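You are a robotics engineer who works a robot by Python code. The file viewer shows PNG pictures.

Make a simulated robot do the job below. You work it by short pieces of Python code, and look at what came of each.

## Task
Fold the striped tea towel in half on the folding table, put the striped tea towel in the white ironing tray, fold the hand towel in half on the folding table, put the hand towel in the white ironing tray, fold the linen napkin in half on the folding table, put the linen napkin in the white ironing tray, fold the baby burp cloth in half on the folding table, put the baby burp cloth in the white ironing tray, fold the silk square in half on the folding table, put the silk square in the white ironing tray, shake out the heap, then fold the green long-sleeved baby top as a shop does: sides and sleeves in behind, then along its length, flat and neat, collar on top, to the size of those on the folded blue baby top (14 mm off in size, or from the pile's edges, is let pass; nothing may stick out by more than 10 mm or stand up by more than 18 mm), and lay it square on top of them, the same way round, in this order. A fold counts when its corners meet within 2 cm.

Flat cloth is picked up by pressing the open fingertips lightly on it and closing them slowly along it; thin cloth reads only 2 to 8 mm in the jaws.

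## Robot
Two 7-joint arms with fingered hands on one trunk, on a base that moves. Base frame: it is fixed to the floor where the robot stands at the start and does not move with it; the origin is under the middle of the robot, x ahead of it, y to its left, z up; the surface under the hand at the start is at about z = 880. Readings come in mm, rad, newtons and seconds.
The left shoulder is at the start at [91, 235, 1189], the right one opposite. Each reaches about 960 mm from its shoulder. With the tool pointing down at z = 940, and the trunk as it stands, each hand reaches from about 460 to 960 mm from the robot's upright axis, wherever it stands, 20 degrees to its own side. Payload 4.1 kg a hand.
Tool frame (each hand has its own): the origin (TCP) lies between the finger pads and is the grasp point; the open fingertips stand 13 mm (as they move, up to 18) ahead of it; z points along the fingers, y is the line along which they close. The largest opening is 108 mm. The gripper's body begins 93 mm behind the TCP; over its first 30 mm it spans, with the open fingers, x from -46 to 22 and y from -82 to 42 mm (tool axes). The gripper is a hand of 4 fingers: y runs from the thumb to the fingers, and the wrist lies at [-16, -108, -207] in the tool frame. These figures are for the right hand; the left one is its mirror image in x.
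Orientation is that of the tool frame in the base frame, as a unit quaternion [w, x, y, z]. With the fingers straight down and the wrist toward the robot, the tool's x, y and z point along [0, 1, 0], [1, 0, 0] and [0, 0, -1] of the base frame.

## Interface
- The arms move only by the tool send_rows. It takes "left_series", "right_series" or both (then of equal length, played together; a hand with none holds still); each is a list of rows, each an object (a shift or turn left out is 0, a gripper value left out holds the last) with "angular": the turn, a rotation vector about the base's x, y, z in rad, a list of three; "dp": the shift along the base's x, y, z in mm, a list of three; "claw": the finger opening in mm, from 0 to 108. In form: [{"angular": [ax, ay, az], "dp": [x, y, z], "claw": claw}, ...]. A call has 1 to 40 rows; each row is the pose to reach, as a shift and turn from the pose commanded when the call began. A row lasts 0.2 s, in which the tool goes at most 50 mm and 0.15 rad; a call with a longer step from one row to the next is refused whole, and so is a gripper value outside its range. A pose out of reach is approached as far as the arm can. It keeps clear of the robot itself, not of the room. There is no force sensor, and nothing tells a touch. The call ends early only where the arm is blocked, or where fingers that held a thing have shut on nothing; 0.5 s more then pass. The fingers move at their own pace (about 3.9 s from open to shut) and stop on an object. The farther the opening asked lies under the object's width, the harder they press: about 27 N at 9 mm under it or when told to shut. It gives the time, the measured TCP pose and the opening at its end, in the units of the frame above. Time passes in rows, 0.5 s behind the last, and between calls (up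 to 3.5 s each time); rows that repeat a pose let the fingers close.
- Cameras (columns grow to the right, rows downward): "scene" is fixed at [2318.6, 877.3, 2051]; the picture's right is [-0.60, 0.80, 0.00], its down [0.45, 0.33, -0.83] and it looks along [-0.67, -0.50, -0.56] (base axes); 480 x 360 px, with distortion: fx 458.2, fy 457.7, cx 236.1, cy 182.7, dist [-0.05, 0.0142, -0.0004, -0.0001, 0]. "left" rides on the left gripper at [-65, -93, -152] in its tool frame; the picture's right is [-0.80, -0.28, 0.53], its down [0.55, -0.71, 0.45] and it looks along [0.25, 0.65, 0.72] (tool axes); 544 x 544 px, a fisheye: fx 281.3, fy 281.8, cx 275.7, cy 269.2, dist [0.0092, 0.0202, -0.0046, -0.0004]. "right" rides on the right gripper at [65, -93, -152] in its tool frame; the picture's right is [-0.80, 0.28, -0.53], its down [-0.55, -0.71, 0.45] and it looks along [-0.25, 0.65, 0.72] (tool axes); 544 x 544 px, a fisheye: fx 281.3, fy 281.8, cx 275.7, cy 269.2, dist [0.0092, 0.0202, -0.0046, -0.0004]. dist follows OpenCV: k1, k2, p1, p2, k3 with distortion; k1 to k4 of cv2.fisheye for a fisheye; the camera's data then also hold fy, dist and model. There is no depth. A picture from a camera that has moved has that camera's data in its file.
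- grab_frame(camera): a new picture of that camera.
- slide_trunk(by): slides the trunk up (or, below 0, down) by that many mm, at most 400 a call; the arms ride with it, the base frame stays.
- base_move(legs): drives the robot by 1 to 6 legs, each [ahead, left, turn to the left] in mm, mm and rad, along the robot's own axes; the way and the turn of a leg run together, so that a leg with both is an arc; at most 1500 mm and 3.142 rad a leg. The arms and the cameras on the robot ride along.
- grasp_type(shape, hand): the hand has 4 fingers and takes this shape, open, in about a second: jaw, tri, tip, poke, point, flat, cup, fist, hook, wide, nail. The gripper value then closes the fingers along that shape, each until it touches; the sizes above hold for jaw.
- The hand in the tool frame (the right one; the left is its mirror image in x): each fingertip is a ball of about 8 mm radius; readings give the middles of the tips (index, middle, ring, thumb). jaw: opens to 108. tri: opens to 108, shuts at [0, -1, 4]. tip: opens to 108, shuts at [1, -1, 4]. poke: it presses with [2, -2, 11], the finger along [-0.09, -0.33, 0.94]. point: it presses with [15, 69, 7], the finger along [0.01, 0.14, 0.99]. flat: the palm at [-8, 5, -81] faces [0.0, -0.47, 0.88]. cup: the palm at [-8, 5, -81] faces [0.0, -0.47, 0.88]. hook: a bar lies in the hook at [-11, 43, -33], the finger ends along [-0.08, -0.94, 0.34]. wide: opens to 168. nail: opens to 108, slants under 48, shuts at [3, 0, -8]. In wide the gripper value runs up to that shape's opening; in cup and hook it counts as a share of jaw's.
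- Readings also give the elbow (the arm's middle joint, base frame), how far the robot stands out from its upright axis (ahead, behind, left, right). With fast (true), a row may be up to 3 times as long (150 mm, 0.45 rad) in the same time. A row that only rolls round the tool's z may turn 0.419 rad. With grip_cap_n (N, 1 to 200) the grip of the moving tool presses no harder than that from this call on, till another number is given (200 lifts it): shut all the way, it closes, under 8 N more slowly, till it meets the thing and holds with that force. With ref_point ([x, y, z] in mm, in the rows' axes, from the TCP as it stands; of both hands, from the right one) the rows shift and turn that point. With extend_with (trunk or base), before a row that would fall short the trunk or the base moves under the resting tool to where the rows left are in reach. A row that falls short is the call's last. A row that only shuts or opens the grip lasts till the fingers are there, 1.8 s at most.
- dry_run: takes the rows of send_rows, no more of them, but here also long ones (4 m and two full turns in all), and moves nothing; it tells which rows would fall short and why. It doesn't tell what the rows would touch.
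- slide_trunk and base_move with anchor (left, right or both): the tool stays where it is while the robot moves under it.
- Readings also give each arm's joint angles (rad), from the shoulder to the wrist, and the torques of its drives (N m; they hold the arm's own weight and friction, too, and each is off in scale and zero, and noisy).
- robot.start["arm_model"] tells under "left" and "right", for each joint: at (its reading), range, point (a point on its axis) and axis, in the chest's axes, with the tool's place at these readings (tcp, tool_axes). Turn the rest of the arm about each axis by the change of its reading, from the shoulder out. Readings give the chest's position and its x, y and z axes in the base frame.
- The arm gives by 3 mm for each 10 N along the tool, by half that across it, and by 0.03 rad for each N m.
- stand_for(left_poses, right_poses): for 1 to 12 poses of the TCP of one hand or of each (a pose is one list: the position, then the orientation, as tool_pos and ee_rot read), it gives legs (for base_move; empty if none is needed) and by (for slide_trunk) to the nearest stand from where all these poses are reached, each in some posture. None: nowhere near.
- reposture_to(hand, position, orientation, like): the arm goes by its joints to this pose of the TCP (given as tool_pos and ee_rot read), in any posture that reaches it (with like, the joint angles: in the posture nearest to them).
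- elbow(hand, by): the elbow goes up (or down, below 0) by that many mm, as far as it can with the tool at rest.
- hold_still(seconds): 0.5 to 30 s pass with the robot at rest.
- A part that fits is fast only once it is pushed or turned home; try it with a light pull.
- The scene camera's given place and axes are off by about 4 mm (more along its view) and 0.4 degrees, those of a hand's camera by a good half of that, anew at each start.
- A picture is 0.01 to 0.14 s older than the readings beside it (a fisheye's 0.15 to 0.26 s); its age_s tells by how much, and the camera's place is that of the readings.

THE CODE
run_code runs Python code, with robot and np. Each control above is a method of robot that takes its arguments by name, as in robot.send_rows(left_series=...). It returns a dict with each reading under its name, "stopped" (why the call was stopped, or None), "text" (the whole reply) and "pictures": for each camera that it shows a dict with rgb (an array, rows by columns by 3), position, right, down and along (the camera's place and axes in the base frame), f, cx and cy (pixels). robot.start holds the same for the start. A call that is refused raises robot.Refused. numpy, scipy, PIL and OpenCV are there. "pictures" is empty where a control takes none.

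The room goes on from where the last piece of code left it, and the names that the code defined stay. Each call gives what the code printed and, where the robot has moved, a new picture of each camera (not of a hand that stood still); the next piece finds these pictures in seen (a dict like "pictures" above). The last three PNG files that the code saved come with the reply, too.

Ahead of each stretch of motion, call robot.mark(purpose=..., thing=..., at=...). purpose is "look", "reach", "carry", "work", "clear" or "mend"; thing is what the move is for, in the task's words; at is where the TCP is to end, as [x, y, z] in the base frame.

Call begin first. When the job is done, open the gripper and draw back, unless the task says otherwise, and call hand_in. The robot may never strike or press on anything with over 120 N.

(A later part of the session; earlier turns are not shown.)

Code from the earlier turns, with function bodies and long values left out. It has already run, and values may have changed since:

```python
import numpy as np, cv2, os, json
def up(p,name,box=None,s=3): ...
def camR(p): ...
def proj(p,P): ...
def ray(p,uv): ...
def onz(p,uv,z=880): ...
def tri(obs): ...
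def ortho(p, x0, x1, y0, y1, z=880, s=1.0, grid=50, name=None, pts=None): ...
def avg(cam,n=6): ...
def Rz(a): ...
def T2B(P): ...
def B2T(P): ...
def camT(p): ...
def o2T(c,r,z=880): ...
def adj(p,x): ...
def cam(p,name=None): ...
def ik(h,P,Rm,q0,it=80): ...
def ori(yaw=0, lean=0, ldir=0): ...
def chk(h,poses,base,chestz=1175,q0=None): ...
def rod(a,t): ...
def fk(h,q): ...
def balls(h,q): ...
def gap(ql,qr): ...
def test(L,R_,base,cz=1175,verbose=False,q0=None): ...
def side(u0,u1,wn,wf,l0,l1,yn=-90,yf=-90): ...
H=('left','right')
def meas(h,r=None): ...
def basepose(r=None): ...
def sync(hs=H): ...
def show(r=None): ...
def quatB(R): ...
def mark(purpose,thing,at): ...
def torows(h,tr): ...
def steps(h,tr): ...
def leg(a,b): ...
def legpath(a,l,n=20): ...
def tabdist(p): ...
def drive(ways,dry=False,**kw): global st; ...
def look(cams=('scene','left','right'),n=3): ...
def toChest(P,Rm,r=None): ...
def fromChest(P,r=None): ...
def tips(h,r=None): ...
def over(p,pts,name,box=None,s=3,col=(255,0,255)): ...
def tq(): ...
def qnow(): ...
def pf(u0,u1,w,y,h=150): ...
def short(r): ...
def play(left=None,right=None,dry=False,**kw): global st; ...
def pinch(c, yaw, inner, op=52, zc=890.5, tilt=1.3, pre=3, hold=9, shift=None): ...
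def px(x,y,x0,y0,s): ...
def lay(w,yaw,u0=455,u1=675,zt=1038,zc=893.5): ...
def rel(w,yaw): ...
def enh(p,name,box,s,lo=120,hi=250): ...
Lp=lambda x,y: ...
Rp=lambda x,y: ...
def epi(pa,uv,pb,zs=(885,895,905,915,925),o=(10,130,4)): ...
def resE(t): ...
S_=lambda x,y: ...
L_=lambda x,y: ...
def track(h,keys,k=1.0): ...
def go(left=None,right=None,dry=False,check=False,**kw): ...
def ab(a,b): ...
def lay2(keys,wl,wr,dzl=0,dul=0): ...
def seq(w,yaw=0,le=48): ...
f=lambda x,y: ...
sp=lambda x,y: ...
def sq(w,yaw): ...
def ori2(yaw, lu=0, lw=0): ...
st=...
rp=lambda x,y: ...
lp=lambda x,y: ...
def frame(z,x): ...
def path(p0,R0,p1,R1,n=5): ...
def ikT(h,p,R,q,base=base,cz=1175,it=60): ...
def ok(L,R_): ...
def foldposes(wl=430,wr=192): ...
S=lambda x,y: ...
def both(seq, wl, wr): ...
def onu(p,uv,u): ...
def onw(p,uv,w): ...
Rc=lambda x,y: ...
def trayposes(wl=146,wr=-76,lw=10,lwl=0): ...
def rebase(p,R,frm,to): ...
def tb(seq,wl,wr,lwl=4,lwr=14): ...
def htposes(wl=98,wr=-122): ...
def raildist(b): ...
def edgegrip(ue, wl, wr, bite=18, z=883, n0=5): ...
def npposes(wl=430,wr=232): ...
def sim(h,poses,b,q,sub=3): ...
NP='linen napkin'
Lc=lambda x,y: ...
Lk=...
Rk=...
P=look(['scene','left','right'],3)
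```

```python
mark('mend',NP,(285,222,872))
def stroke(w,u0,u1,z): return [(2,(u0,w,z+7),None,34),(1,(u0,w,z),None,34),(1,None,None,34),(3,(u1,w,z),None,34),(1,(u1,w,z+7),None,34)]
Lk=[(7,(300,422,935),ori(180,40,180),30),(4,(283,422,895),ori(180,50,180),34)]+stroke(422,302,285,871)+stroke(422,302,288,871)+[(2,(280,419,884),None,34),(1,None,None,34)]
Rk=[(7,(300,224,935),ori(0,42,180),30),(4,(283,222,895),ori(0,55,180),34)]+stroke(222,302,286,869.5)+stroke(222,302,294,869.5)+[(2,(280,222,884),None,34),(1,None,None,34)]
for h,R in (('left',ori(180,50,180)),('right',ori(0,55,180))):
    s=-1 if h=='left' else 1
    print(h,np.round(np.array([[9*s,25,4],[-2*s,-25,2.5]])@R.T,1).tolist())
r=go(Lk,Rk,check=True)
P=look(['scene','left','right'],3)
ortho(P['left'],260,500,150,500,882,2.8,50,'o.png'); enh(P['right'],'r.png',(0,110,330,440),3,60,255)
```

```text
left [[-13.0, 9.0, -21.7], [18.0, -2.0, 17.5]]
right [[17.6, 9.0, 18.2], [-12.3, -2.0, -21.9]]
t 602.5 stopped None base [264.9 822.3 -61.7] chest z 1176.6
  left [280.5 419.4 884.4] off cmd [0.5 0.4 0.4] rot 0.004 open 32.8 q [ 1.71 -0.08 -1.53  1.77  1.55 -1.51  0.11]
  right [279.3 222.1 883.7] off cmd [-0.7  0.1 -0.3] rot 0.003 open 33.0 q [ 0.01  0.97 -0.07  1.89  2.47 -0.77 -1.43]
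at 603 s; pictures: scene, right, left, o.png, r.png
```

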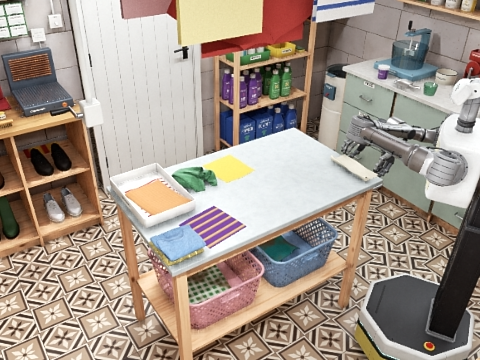

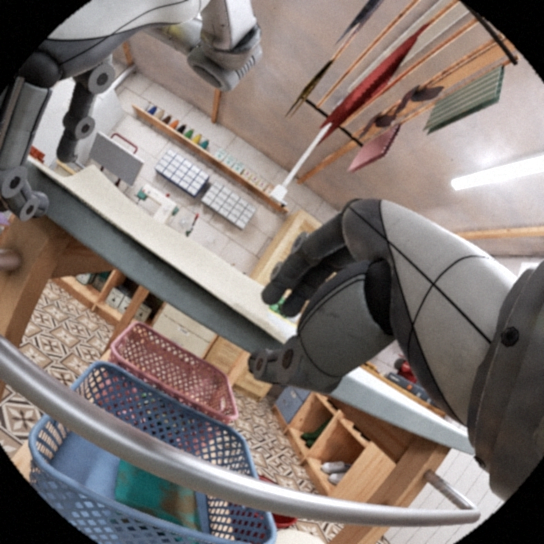

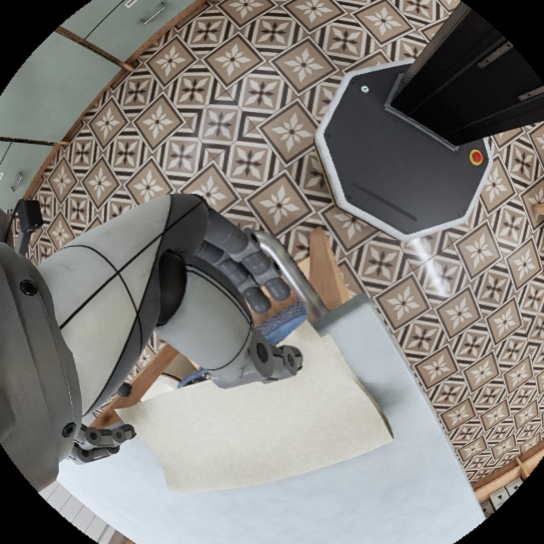

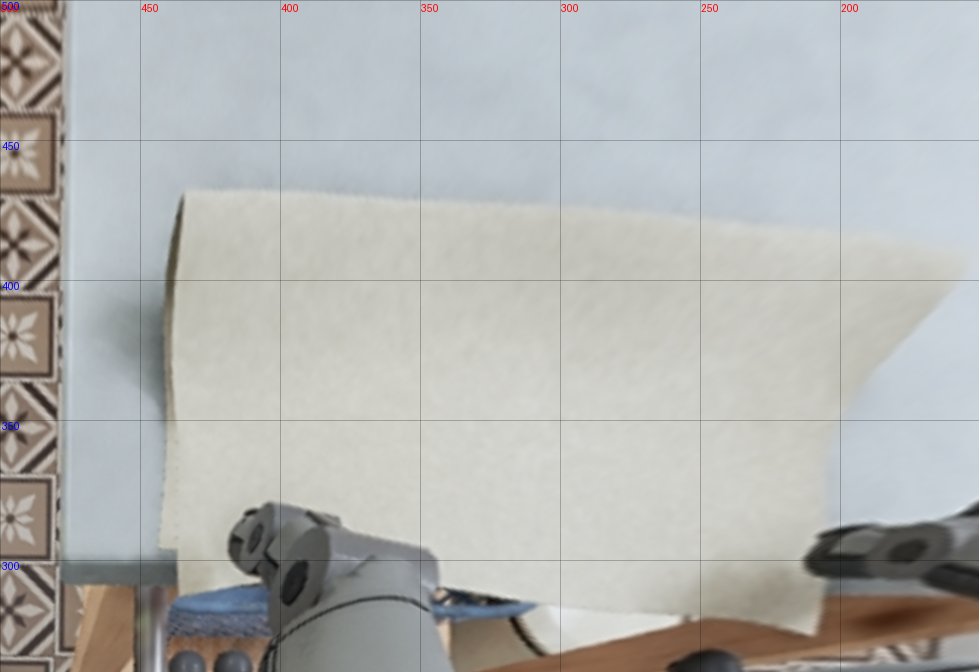

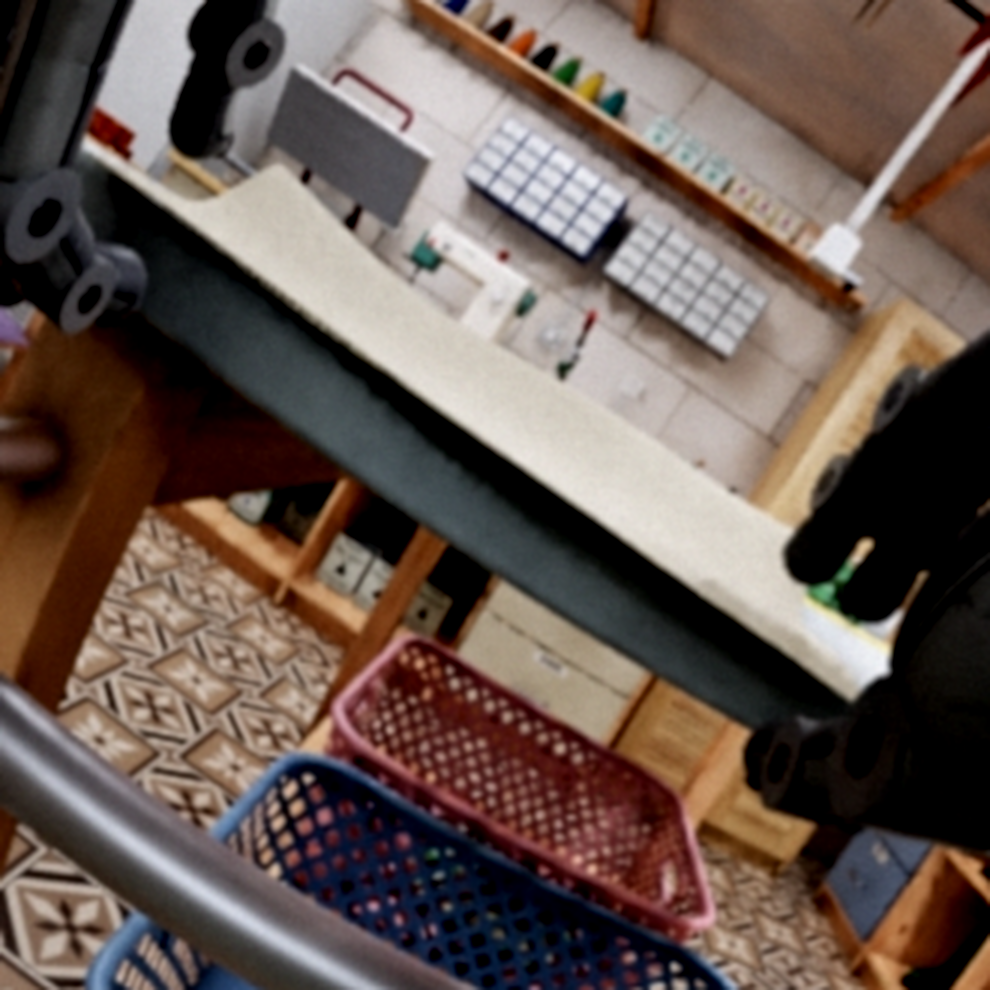

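```python
Lk=[(3,(300.5,421,882),None,30),(1,None,None,30),(1,(300,421,882),None,0),(5,(292.5,421,885),None,0),(4,None,None,0)]
Rk=[(3,(294.5,225,881),None,30),(1,None,None,30),(1,(294,225,881),None,0),(5,(286.5,225,884),None,0),(4,None,None,0)]
mark('mend',NP,(286,225,884))
r=go(Lk,Rk,check=True)
for h in H: print(st[h+'_fingertips'])
mark('mend',NP,(440,225,985))
Lk=[(4,(325,421,940),ori(180,38,180),0),(4,(385,421,985),ori(180,18,180),0),(3,(440,421,992),ori(180,5,180),0),(2,None,None,0)]
Rk=[(4,(320,225,940),ori(0,40,180),0),(4,(382,225,983),ori(0,18,180),0),(3,(440,225,987),ori(0,5,180),0),(2,None,None,0)]
r=go(Lk,Rk,check=True)
P=look(['scene','left','right'],3)
ortho(P['left'],260,500,150,500,882,2.8,50,'o.png'); ortho(P['right'],260,500,150,500,882,2.8,50,'o2.png')
```

```text
t 607.5 stopped None base [264.9 822.3 -61.7] chest z 1177.5
  left [292.5 421.4 886.1] off cmd [0.  0.4 1.1] rot 0.003 open 1.7 q [ 1.71 -0.05 -1.53  1.8   1.55 -1.51  0.12]
  right [284.9 225.9 885.3] off cmd [-1.6  0.9  1.3] rot 0.003 open 0.0 q [ 0.01  0.97 -0.09  1.9   2.47 -0.75 -1.44]
[[-8.6, 6.6, 3.9], [9.7, 13.3, 4.0], [26.8, 6.2, -0.6], [-1.5, -6.1, 2.3]]
[[9.6, 11.3, 4.7], [-8.6, 7.0, 4.5], [-27.9, 2.1, -0.8], [1.6, -0.8, 2.0]]
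t 611.0 stopped None base [264.9 822.3 -61.5] chest z 1176.4
  left [441.9 419.6 992.4] off cmd [ 1.9 -1.4  0.4] rot 0.006 open 0.0 q [ 1.36  0.72 -1.08  2.2   1.78 -1.18 -0.35]
  right [440.2 226.9 988.3] off cmd [0.2 1.9 1.3] rot 0.007 open 0.0 q [ 1.24  1.18 -1.18  2.12  1.45 -0.78  0.17]
at 611 s; pictures: scene, right, left, o.png, o2.png
```

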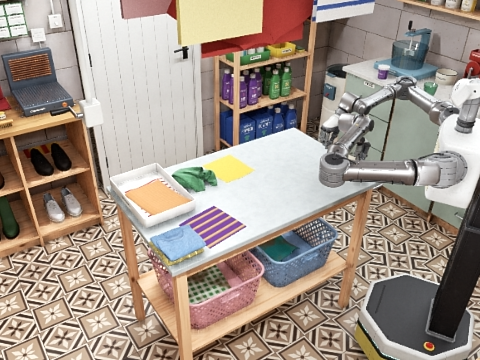

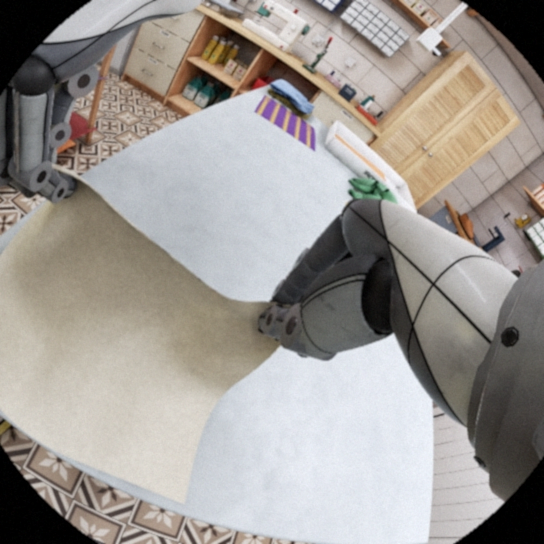

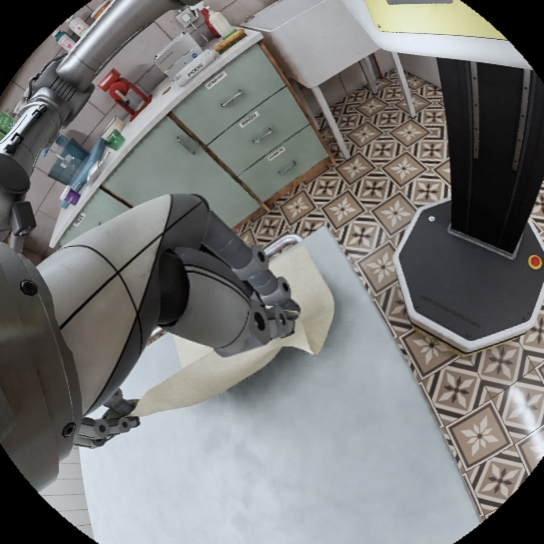

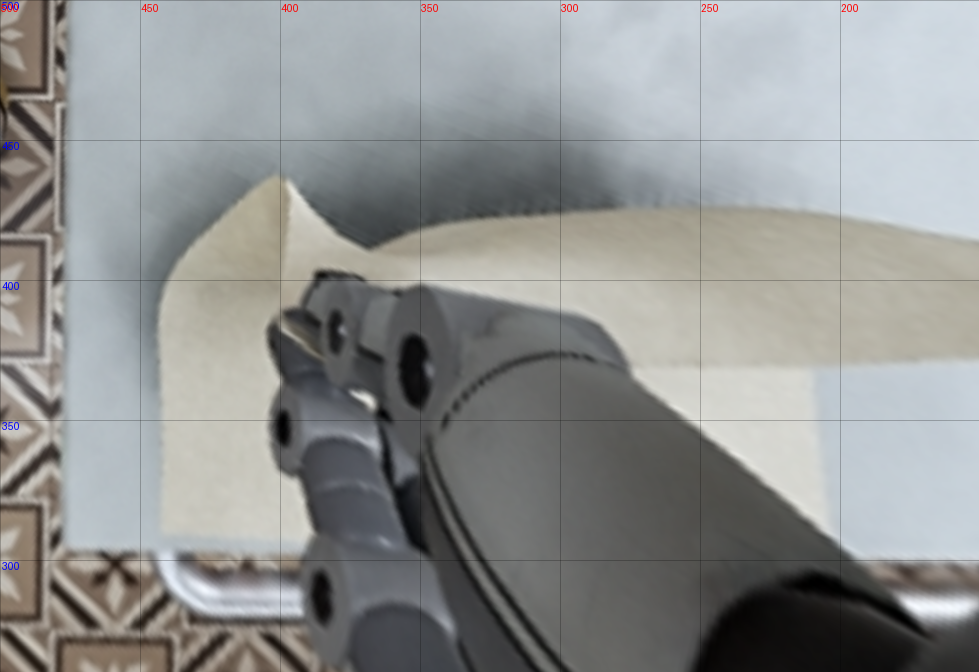

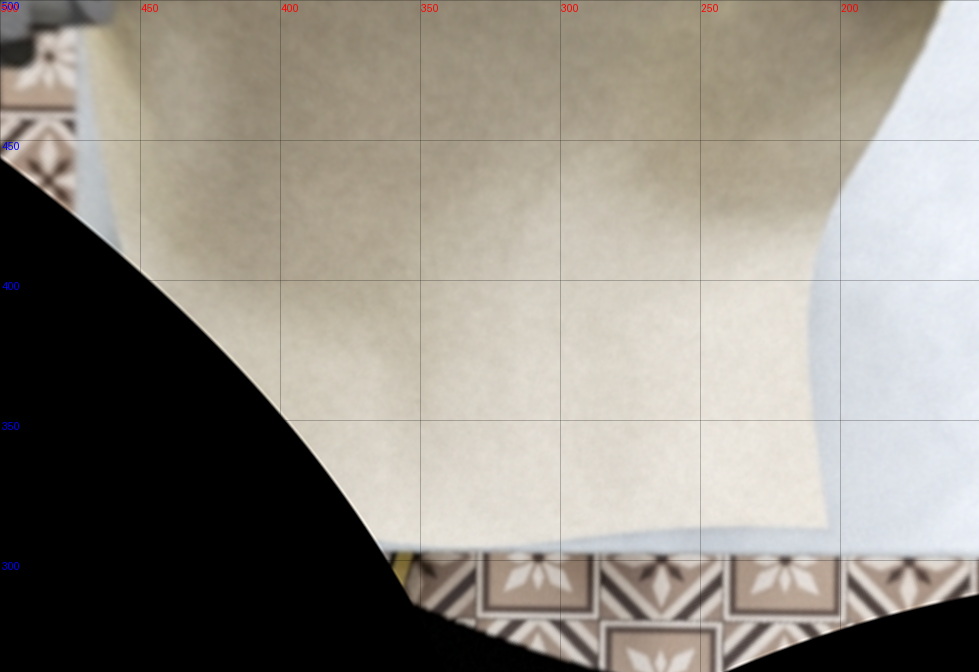

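```python
mark('work',NP,(340,224,905))
Lk=[(3,(478,423,958),ori(180,0,180),0),(3,(440,424,962),ori(180,8,180),0),(3,(395,425,945),ori(180,15,180),0),(3,(358,426,920),ori(180,12,180),0),(2,(338,426,904),ori(180,5,180),0),(2,None,None,0)]
Rk=[(3,(476,224,954),ori(0,0,180),0),(3,(440,223,958),ori(0,8,180),0),(3,(397,222,943),ori(0,15,180),0),(3,(361,222,920),ori(0,12,180),0),(2,(342,222,904),ori(0,5,180),0),(2,None,None,0)]
r=go(Lk,Rk,check=True)
P=look(['scene','left','right'],3)
ortho(P['left'],260,500,150,500,882,2.8,50,'o.png'); ortho(P['right'],260,500,150,500,882,2.8,50,'o2.png'); enh(P['right'],'r.png',(0,110,330,440),3,40,255)
```

```text
t 614.7 stopped None base [264.9 822.3 -61.7] chest z 1177.3
  left [339.9 422.8 905.1] off cmd [ 1.9 -3.2  1.1] rot 0.009 open 0.0 q [ 1.3   0.46 -1.28  2.16  1.44 -1.09 -0.15]
  right [341.5 225.5 905. ] off cmd [-0.5  3.5  1. ] rot 0.011 open 0.0 q [ 1.02  1.36 -1.22  2.2   1.42 -0.6  -0.  ]
at 615 s; pictures: scene, right, left, o.png, o2.png, r.png
```

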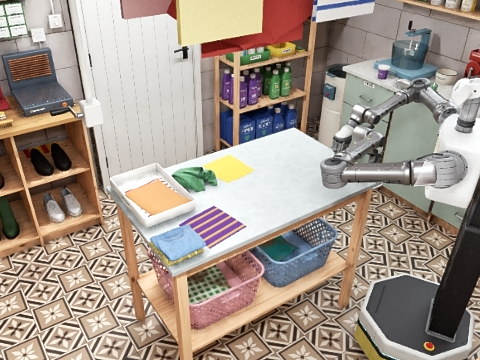

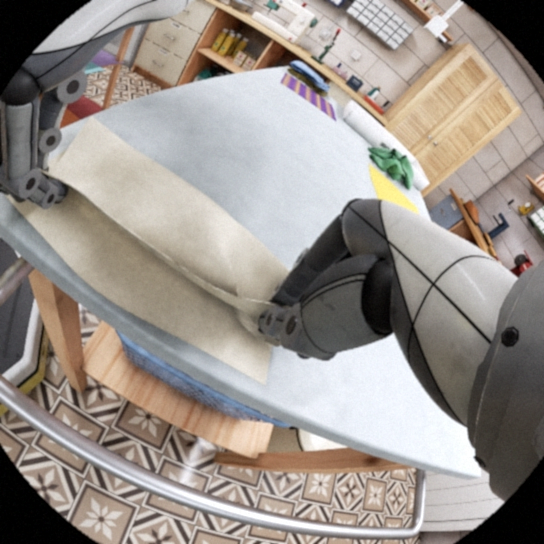

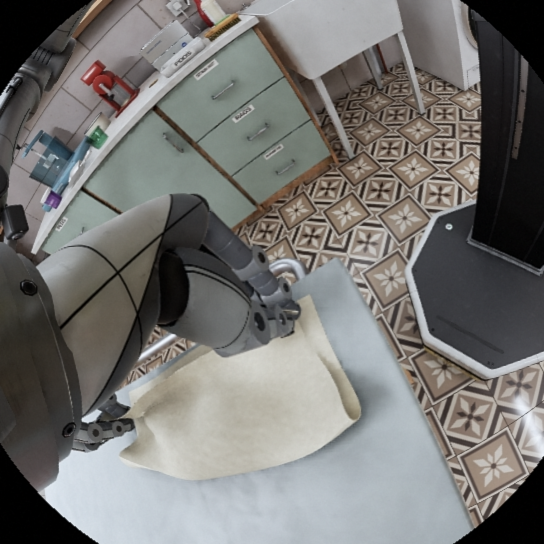

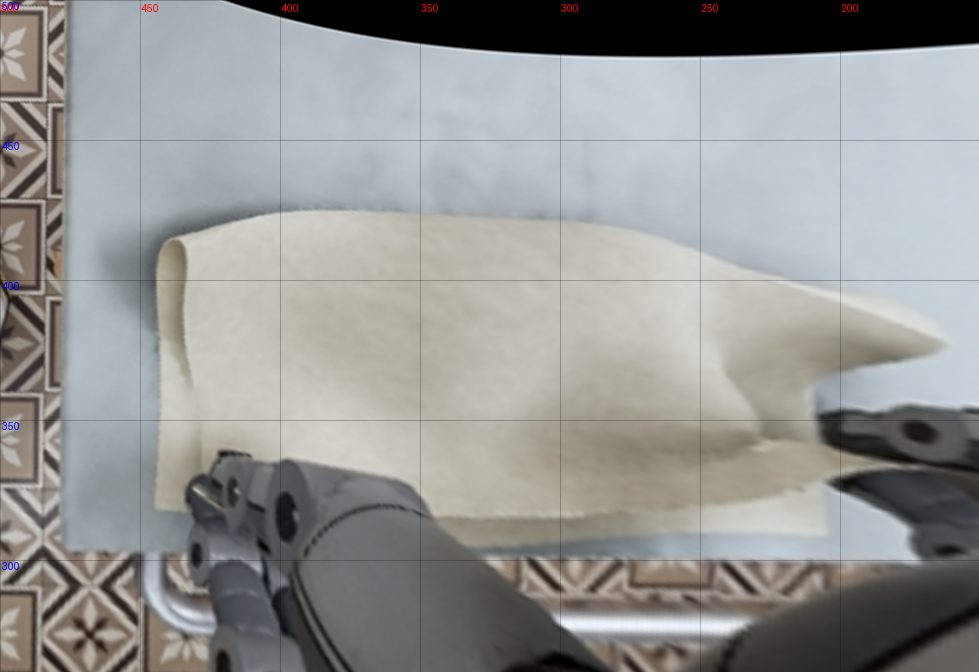

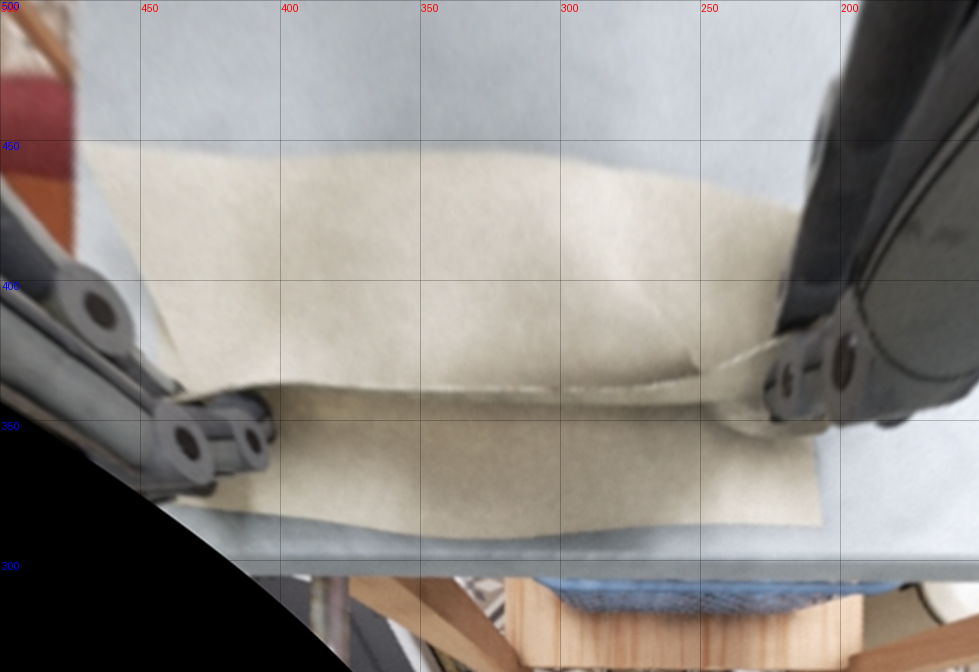

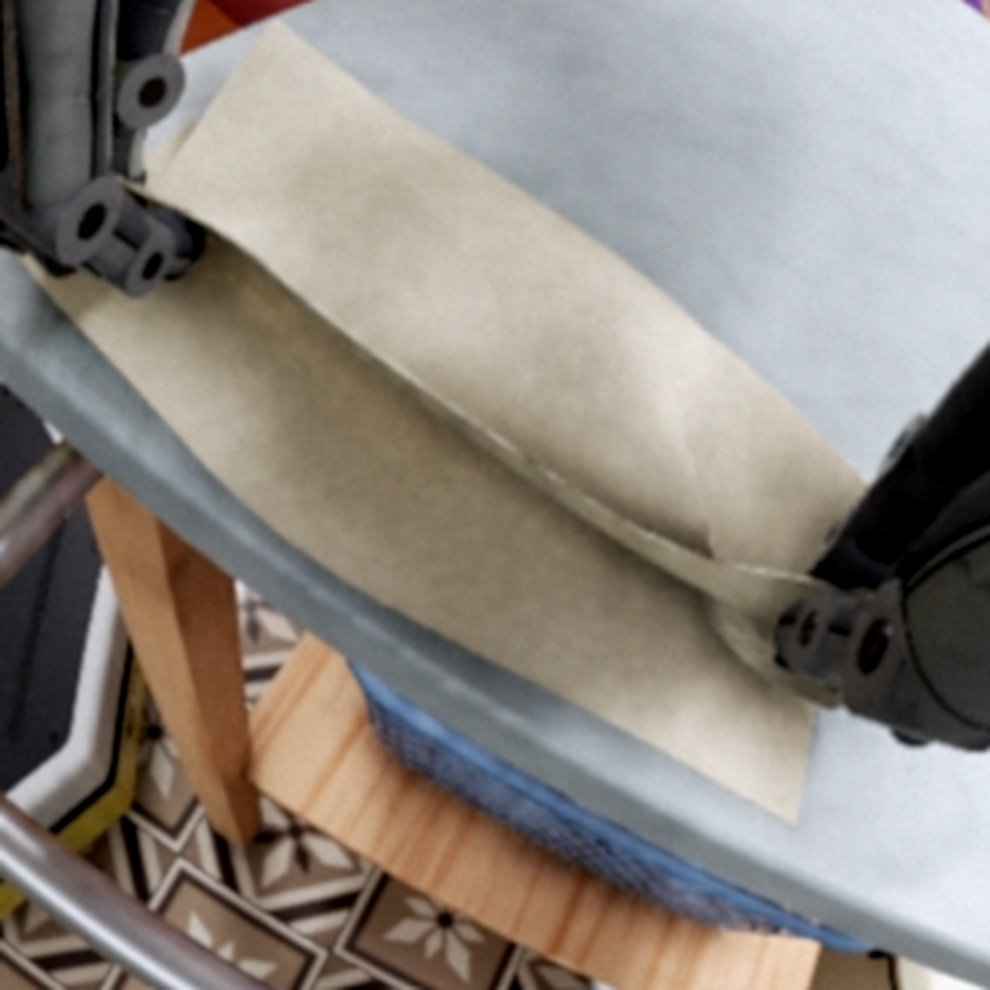

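```python
mark('work',NP,(349,231,903))
Lk=[(3,(341,426,902),ori(180,3,180),0),(1,None,None,0),(1,None,None,40),(2,None,None,40),(4,(341,426,945),None,40),(2,None,None,14)]
Rk=[(3,(350,232,904),ori(0,3,180),0),(1,None,None,0),(1,None,None,40),(2,None,None,40),(4,(350,232,945),None,40),(2,None,None,14)]
r=go(Lk,Rk,check=True)
P=look(['scene','left','right'],3)
ortho(P['left'],260,500,150,500,882,2.8,50,'o.png'); ortho(P['right'],260,500,150,500,882,2.8,50,'o2.png'); enh(P['right'],'r.png',(0,110,330,440),3,40,255)
```

```text
t 620.0 stopped None base [264.9 822.3 -61.7] chest z 1177.3
  left [341.5 426.  944.9] off cmd [ 0.5 -0.  -0.1] rot 0.007 open 13.8 q [ 1.33  0.49 -1.2   2.19  1.53 -1.1  -0.15]
  right [349.5 232.  944.7] off cmd [-0.5 -0.  -0.3] rot 0.006 open 12.6 q [ 1.09  1.36 -1.18  2.24  1.47 -0.71  0.05]
at 620 s; pictures: scene, right, left, o.png, o2.png, r.png
```

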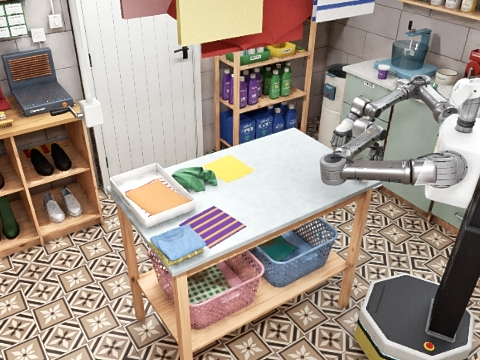

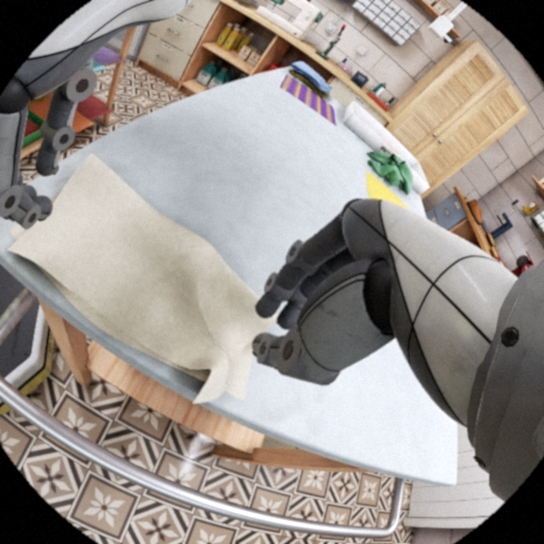

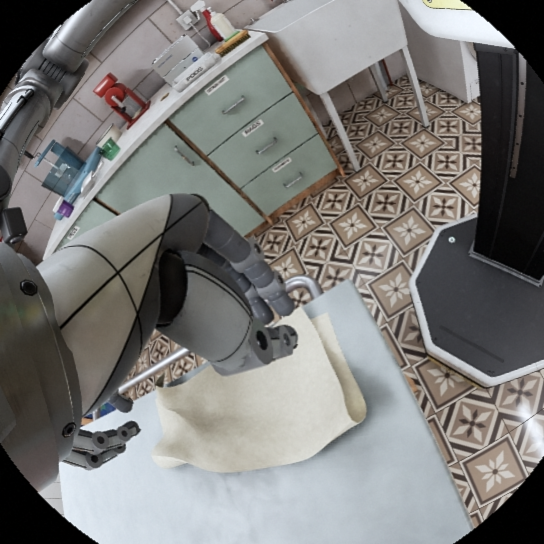

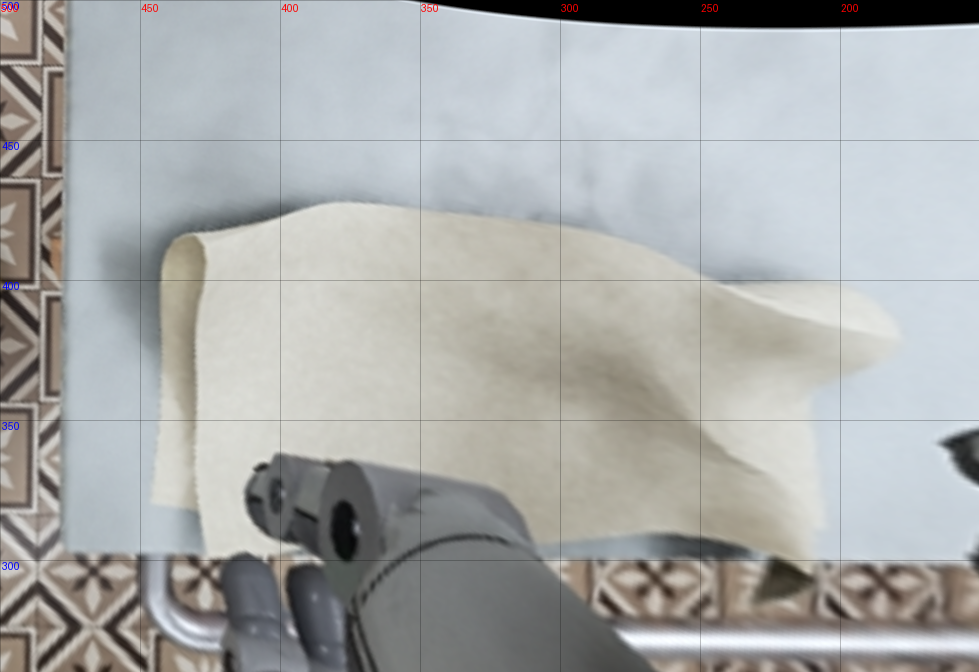

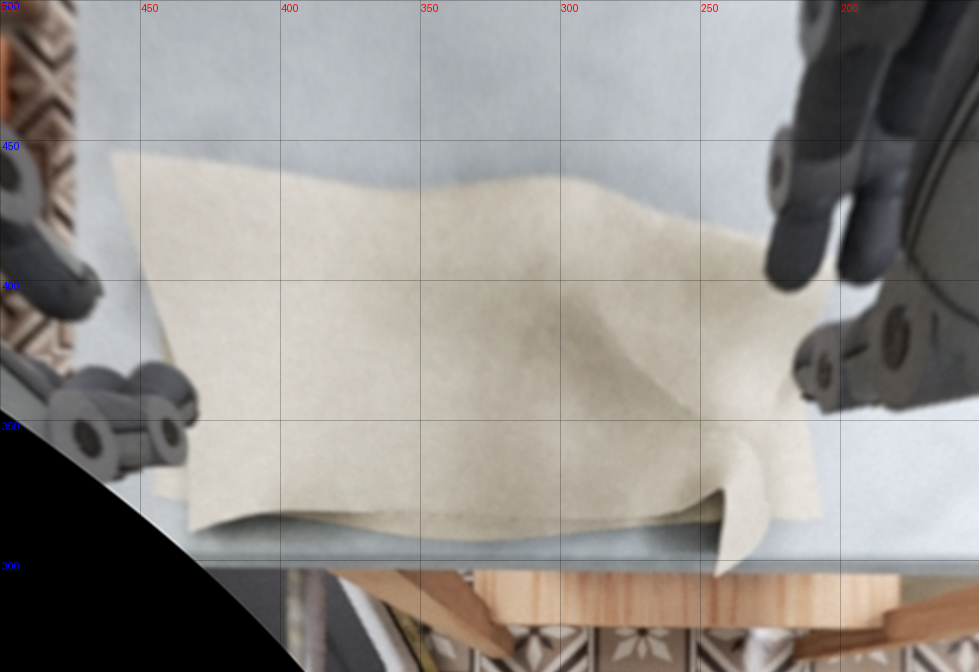

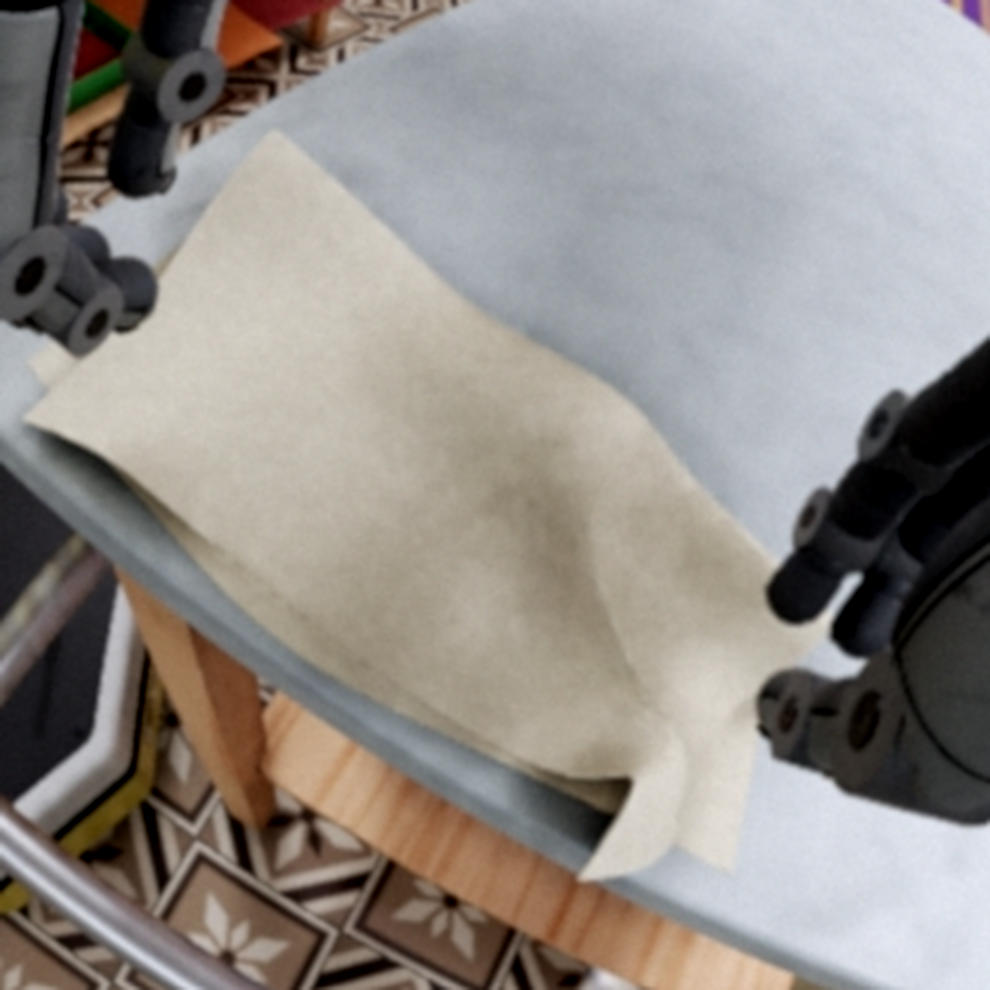

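```python
def tipm(h,op):
    t=op/108; A=np.array([[9,8,4],[-10,8,4],[-28,8,0],[1,-9,3.]]); B=np.array([[9,61,4],[-10,62,4],[-28,62,0],[-7,-61,2.]])
    M=A+(B-A)*t
    return M*[-1,1,1] if h=='left' else M
for h in H: print(st[h+'_opening'],st[h+'_fingertips'],np.round(tipm(h,st[h+'_opening']),1).tolist())
def pinpose(h,k,p,R,op): return np.array(p,float)-R@tipm(h,op)[k]
def level(h,yaw,op,want):
    # lean (lu,lw) that gives the wanted heights of (middle-index, thumb-index)
    from scipy.optimize import fsolve
    f=lambda l:[(lambda z:(z[1]-z[0]-want[0],z[3]-z[0]-want[1]))((tipm(h,op)@ori2(yaw,l[0],l[1]).T)[:,2])][0]
    l=fsolve(f,[0.1,0.1]); return ori2(yaw,l[0],l[1])
Lk=[];Rk=[]
RL=level('left',160,18,(3.5,0)); RR=level('right',0,18,(0.5,0))
pl_=np.array([329,440,887.0]); pr_=np.array([324,214,886.8])
Lk+=[(4,pinpose('left',0,pl_+[0,0,10],RL,18),RL,18),(2,pinpose('left',0,pl_,RL,18),RL,18),(1,None,None,18)]
Rk+=[(4,pinpose('right',3,pr_+[0,0,10],RR,18),RR,18),(2,pinpose('right',3,pr_,RR,18),RR,18),(1,None,None,18)]
for i in range(1,7):
    s=i/6; oL=18+9*s; oR=18+25*s
    RL=level('left',160+20*s,oL,(3.5,0)); RR=level('right',0,oR,(0.5,0))
    Lk.append((1,pinpose('left',0,pl_,RL,oL),RL,oL)); Rk.append((1,pinpose('right',3,pr_,RR,oR),RR,oR))
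for K,h in((Lk,'left'),(Rk,'right')):
    for k in (K[1],K[-1]): print(h,np.round(k[1]+tipm(h,k[3])@k[2].T,1).tolist())
    p=K[-1][1]; K+=[(3,None,None,None),(4,p+[0,0,45],None,None),(1,None,None,None)]
print(ok(Lk,Rk))
```

```text
13.8 [[-9.9, 15.4, 4.1], [10.2, 14.7, 3.5], [27.7, 14.5, -0.1], [0.1, -15.0, 3.7]] [[-9.0, 14.8, 4.0], [10.0, 14.9, 4.0], [28.0, 14.9, 0.0], [0.0, -15.6, 2.9]]
12.6 [[7.4, 14.2, 4.4], [-9.6, 14.8, 4.1], [-28.9, 14.0, -0.1], [0.0, -14.7, 1.8]] [[9.0, 14.2, 4.0], [-10.0, 14.3, 4.0], [-28.0, 14.3, 0.0], [0.1, -15.1, 2.9]]
left [[329.0, 440.0, 887.0], [322.6, 422.5, 890.5], [317.2, 406.4, 897.7], [358.3, 419.5, 887.0]]
left [[329.0, 440.0, 887.0], [328.9, 421.3, 890.5], [329.3, 404.4, 897.7], [372.3, 430.1, 887.0]]
right [[358.5, 223.3, 886.8], [358.7, 204.3, 887.3], [358.5, 186.4, 891.8], [324.0, 214.0, 886.8]]
right [[382.8, 225.2, 886.8], [383.2, 206.2, 887.3], [383.1, 188.3, 891.8], [324.0, 214.0, 886.8]]
OK
at 620 s; pictures: scene
```

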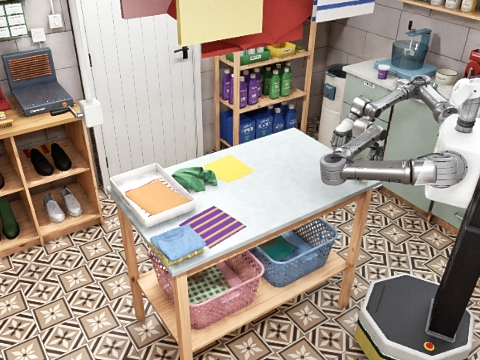

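```python
mark('mend',NP,Rk[-4][1])
r=go(Lk,Rk,check=True)
P=look(['scene','left','right'],3)
ortho(P['left'],260,500,150,500,882,2.8,50,'o.png'); ortho(P['right'],260,500,150,500,882,2.8,50,'o2.png'); enh(P['right'],'r.png',(0,110,330,440),3,40,255)
```

```text
t 624.7 stopped None base [264.9 822.3 -61.7] chest z 1176.5
  left [350.7 431.9 936.3] off cmd [0.1 0.1 0.2] rot 0.005 open 26.2 q [ 1.17  0.57 -1.18  2.33  1.29 -1.01 -0.19]
  right [353.1 216.1 935.2] off cmd [-0.5 -0.2  0. ] rot 0.003 open 43.2 q [ 1.11  1.33 -1.21  2.19  1.44 -0.73  0.04]
at 625 s; pictures: scene, right, left, o.png, o2.png, r.png
```

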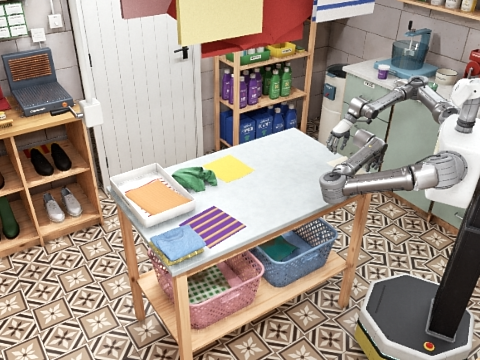

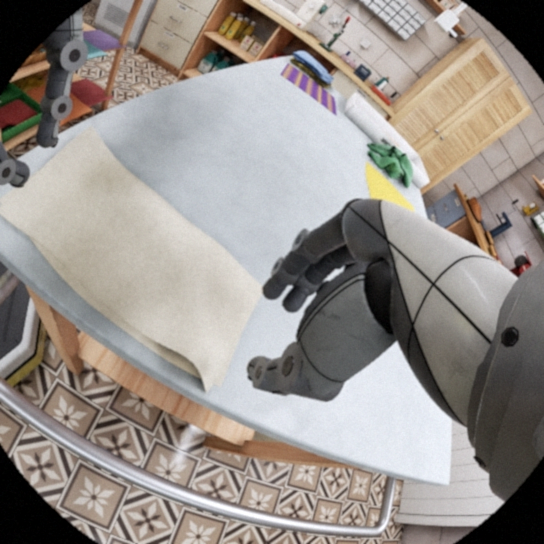

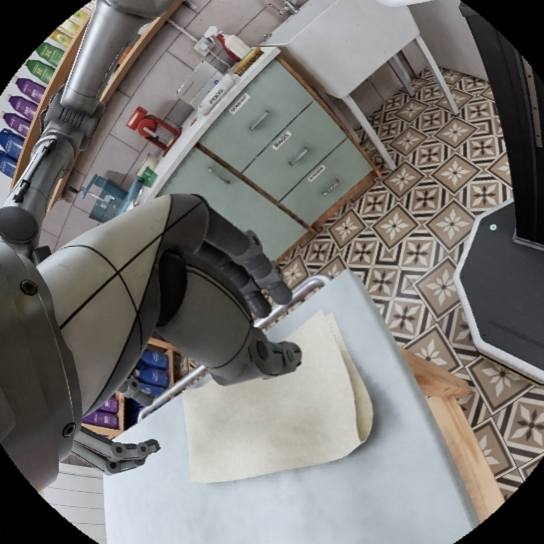

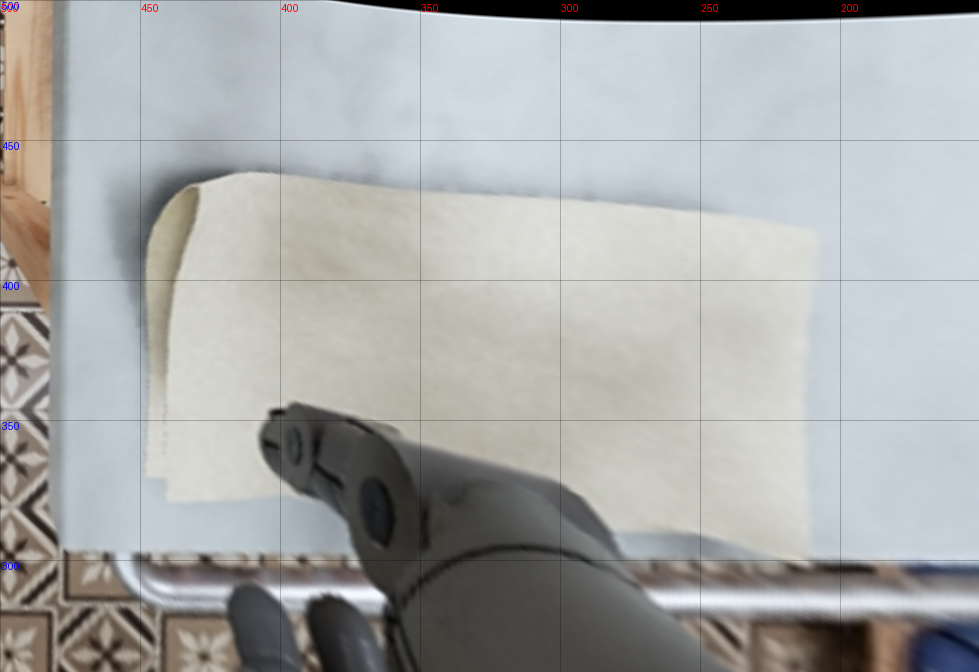

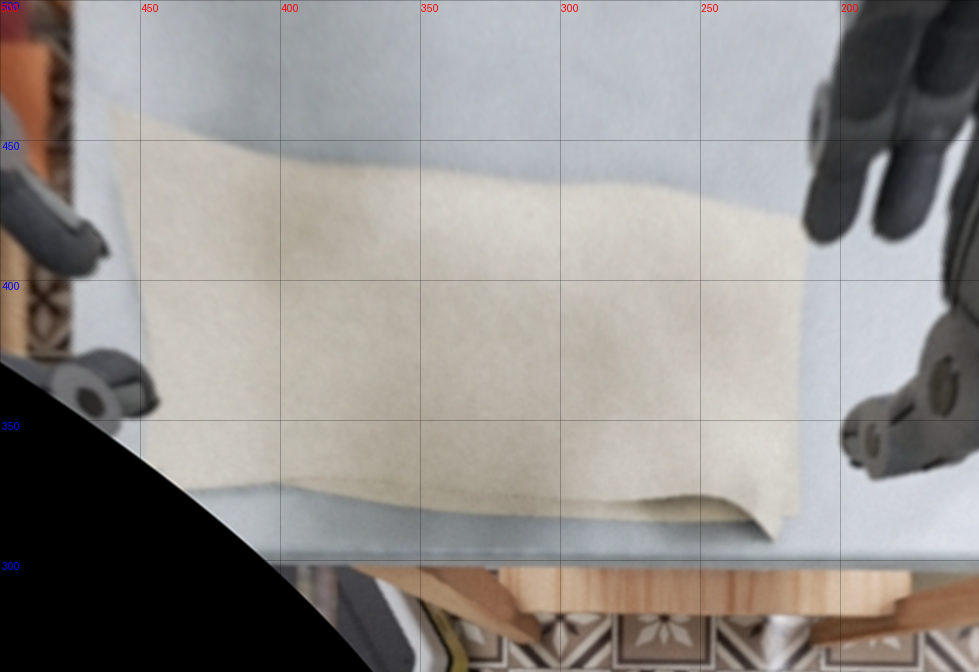

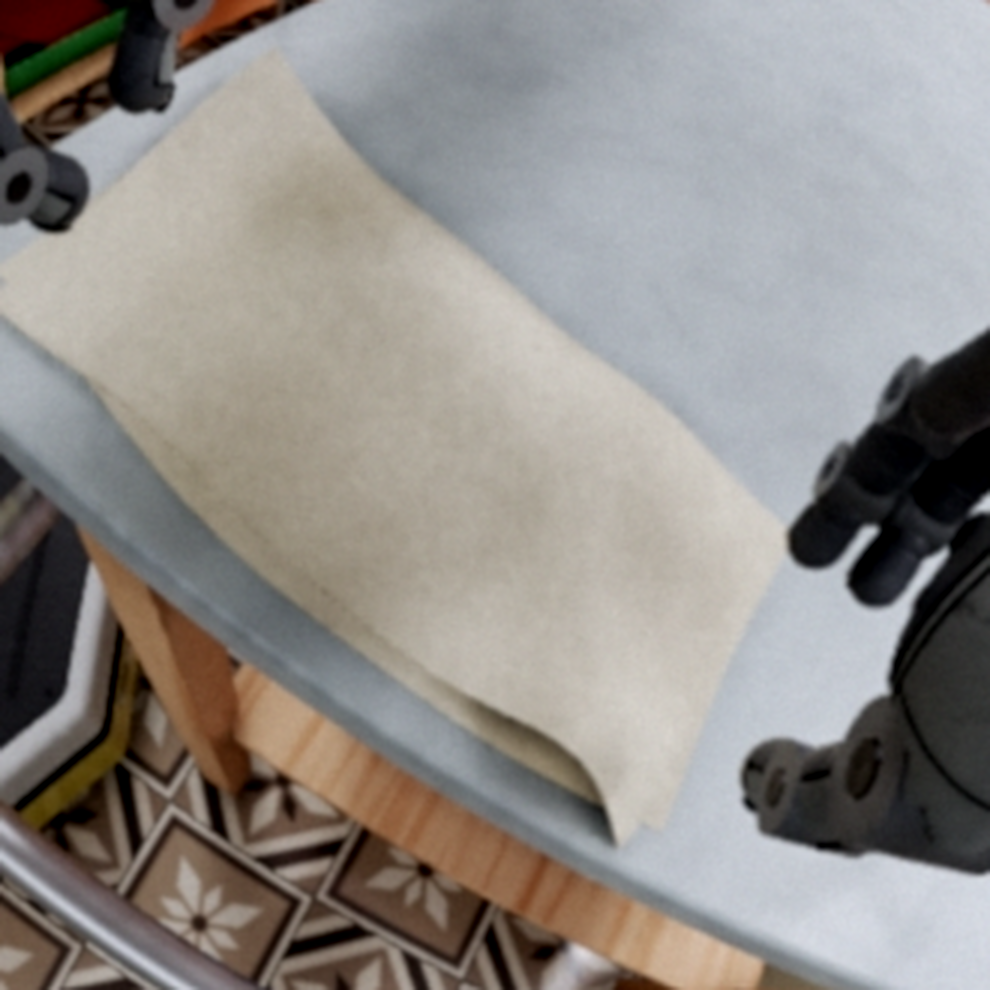

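```python
mark('reach',NP,(255,236,902))
Lk=[(4,(367,422,905),ori(180,0,180),14),(2,(367,422,891.5),None,14),(1,None,None,14),(5,(315,422,891.5),None,14),(1,None,None,14),(2,(313,422,912),None,14),(8,(254,424,902),ori(180,50,180),34),(1,None,None,34)]
Rk=[(4,(354,242,905),ori(0,0,180),14),(2,(354,242,891.5),None,14),(1,None,None,14),(5,(315,242,891.5),None,14),(1,None,None,14),(2,(313,242,912),None,14),(8,(252,236,902),ori(0,55,180),34),(1,None,None,34)]
r=go(Lk,Rk,check=True)
P=look(['scene','left','right'],3)
ortho(P['left'],240,480,150,500,882,2.8,50,'o.png'); enh(P['right'],'r.png',(0,110,330,440),3,40,255)
```

```text
ENDED EARLY stopped in row 10 (right hand): the held thing left the tool; the commanded pose is now the measured one []
t 627.6 stopped stopped in row 10 (right hand): the held thing left the tool; the commanded pose is now the measured one base [264.9 822.3 -61.7] chest z 1176.3
  left [335.5 421.5 894.1] off cmd [0. 0. 0.] rot 0.000 open 13.4 q [ 1.22  0.46 -1.25  2.14  1.45 -1.06 -0.23]
  right [331.3 241.4 895. ] off cmd [0. 0. 0.] rot 0.000 open 16.0 q [ 1.01  1.35 -1.23  2.25  1.33 -0.69  0.09]
at 628 s; pictures: scene, right, left, o.png, r.png
```

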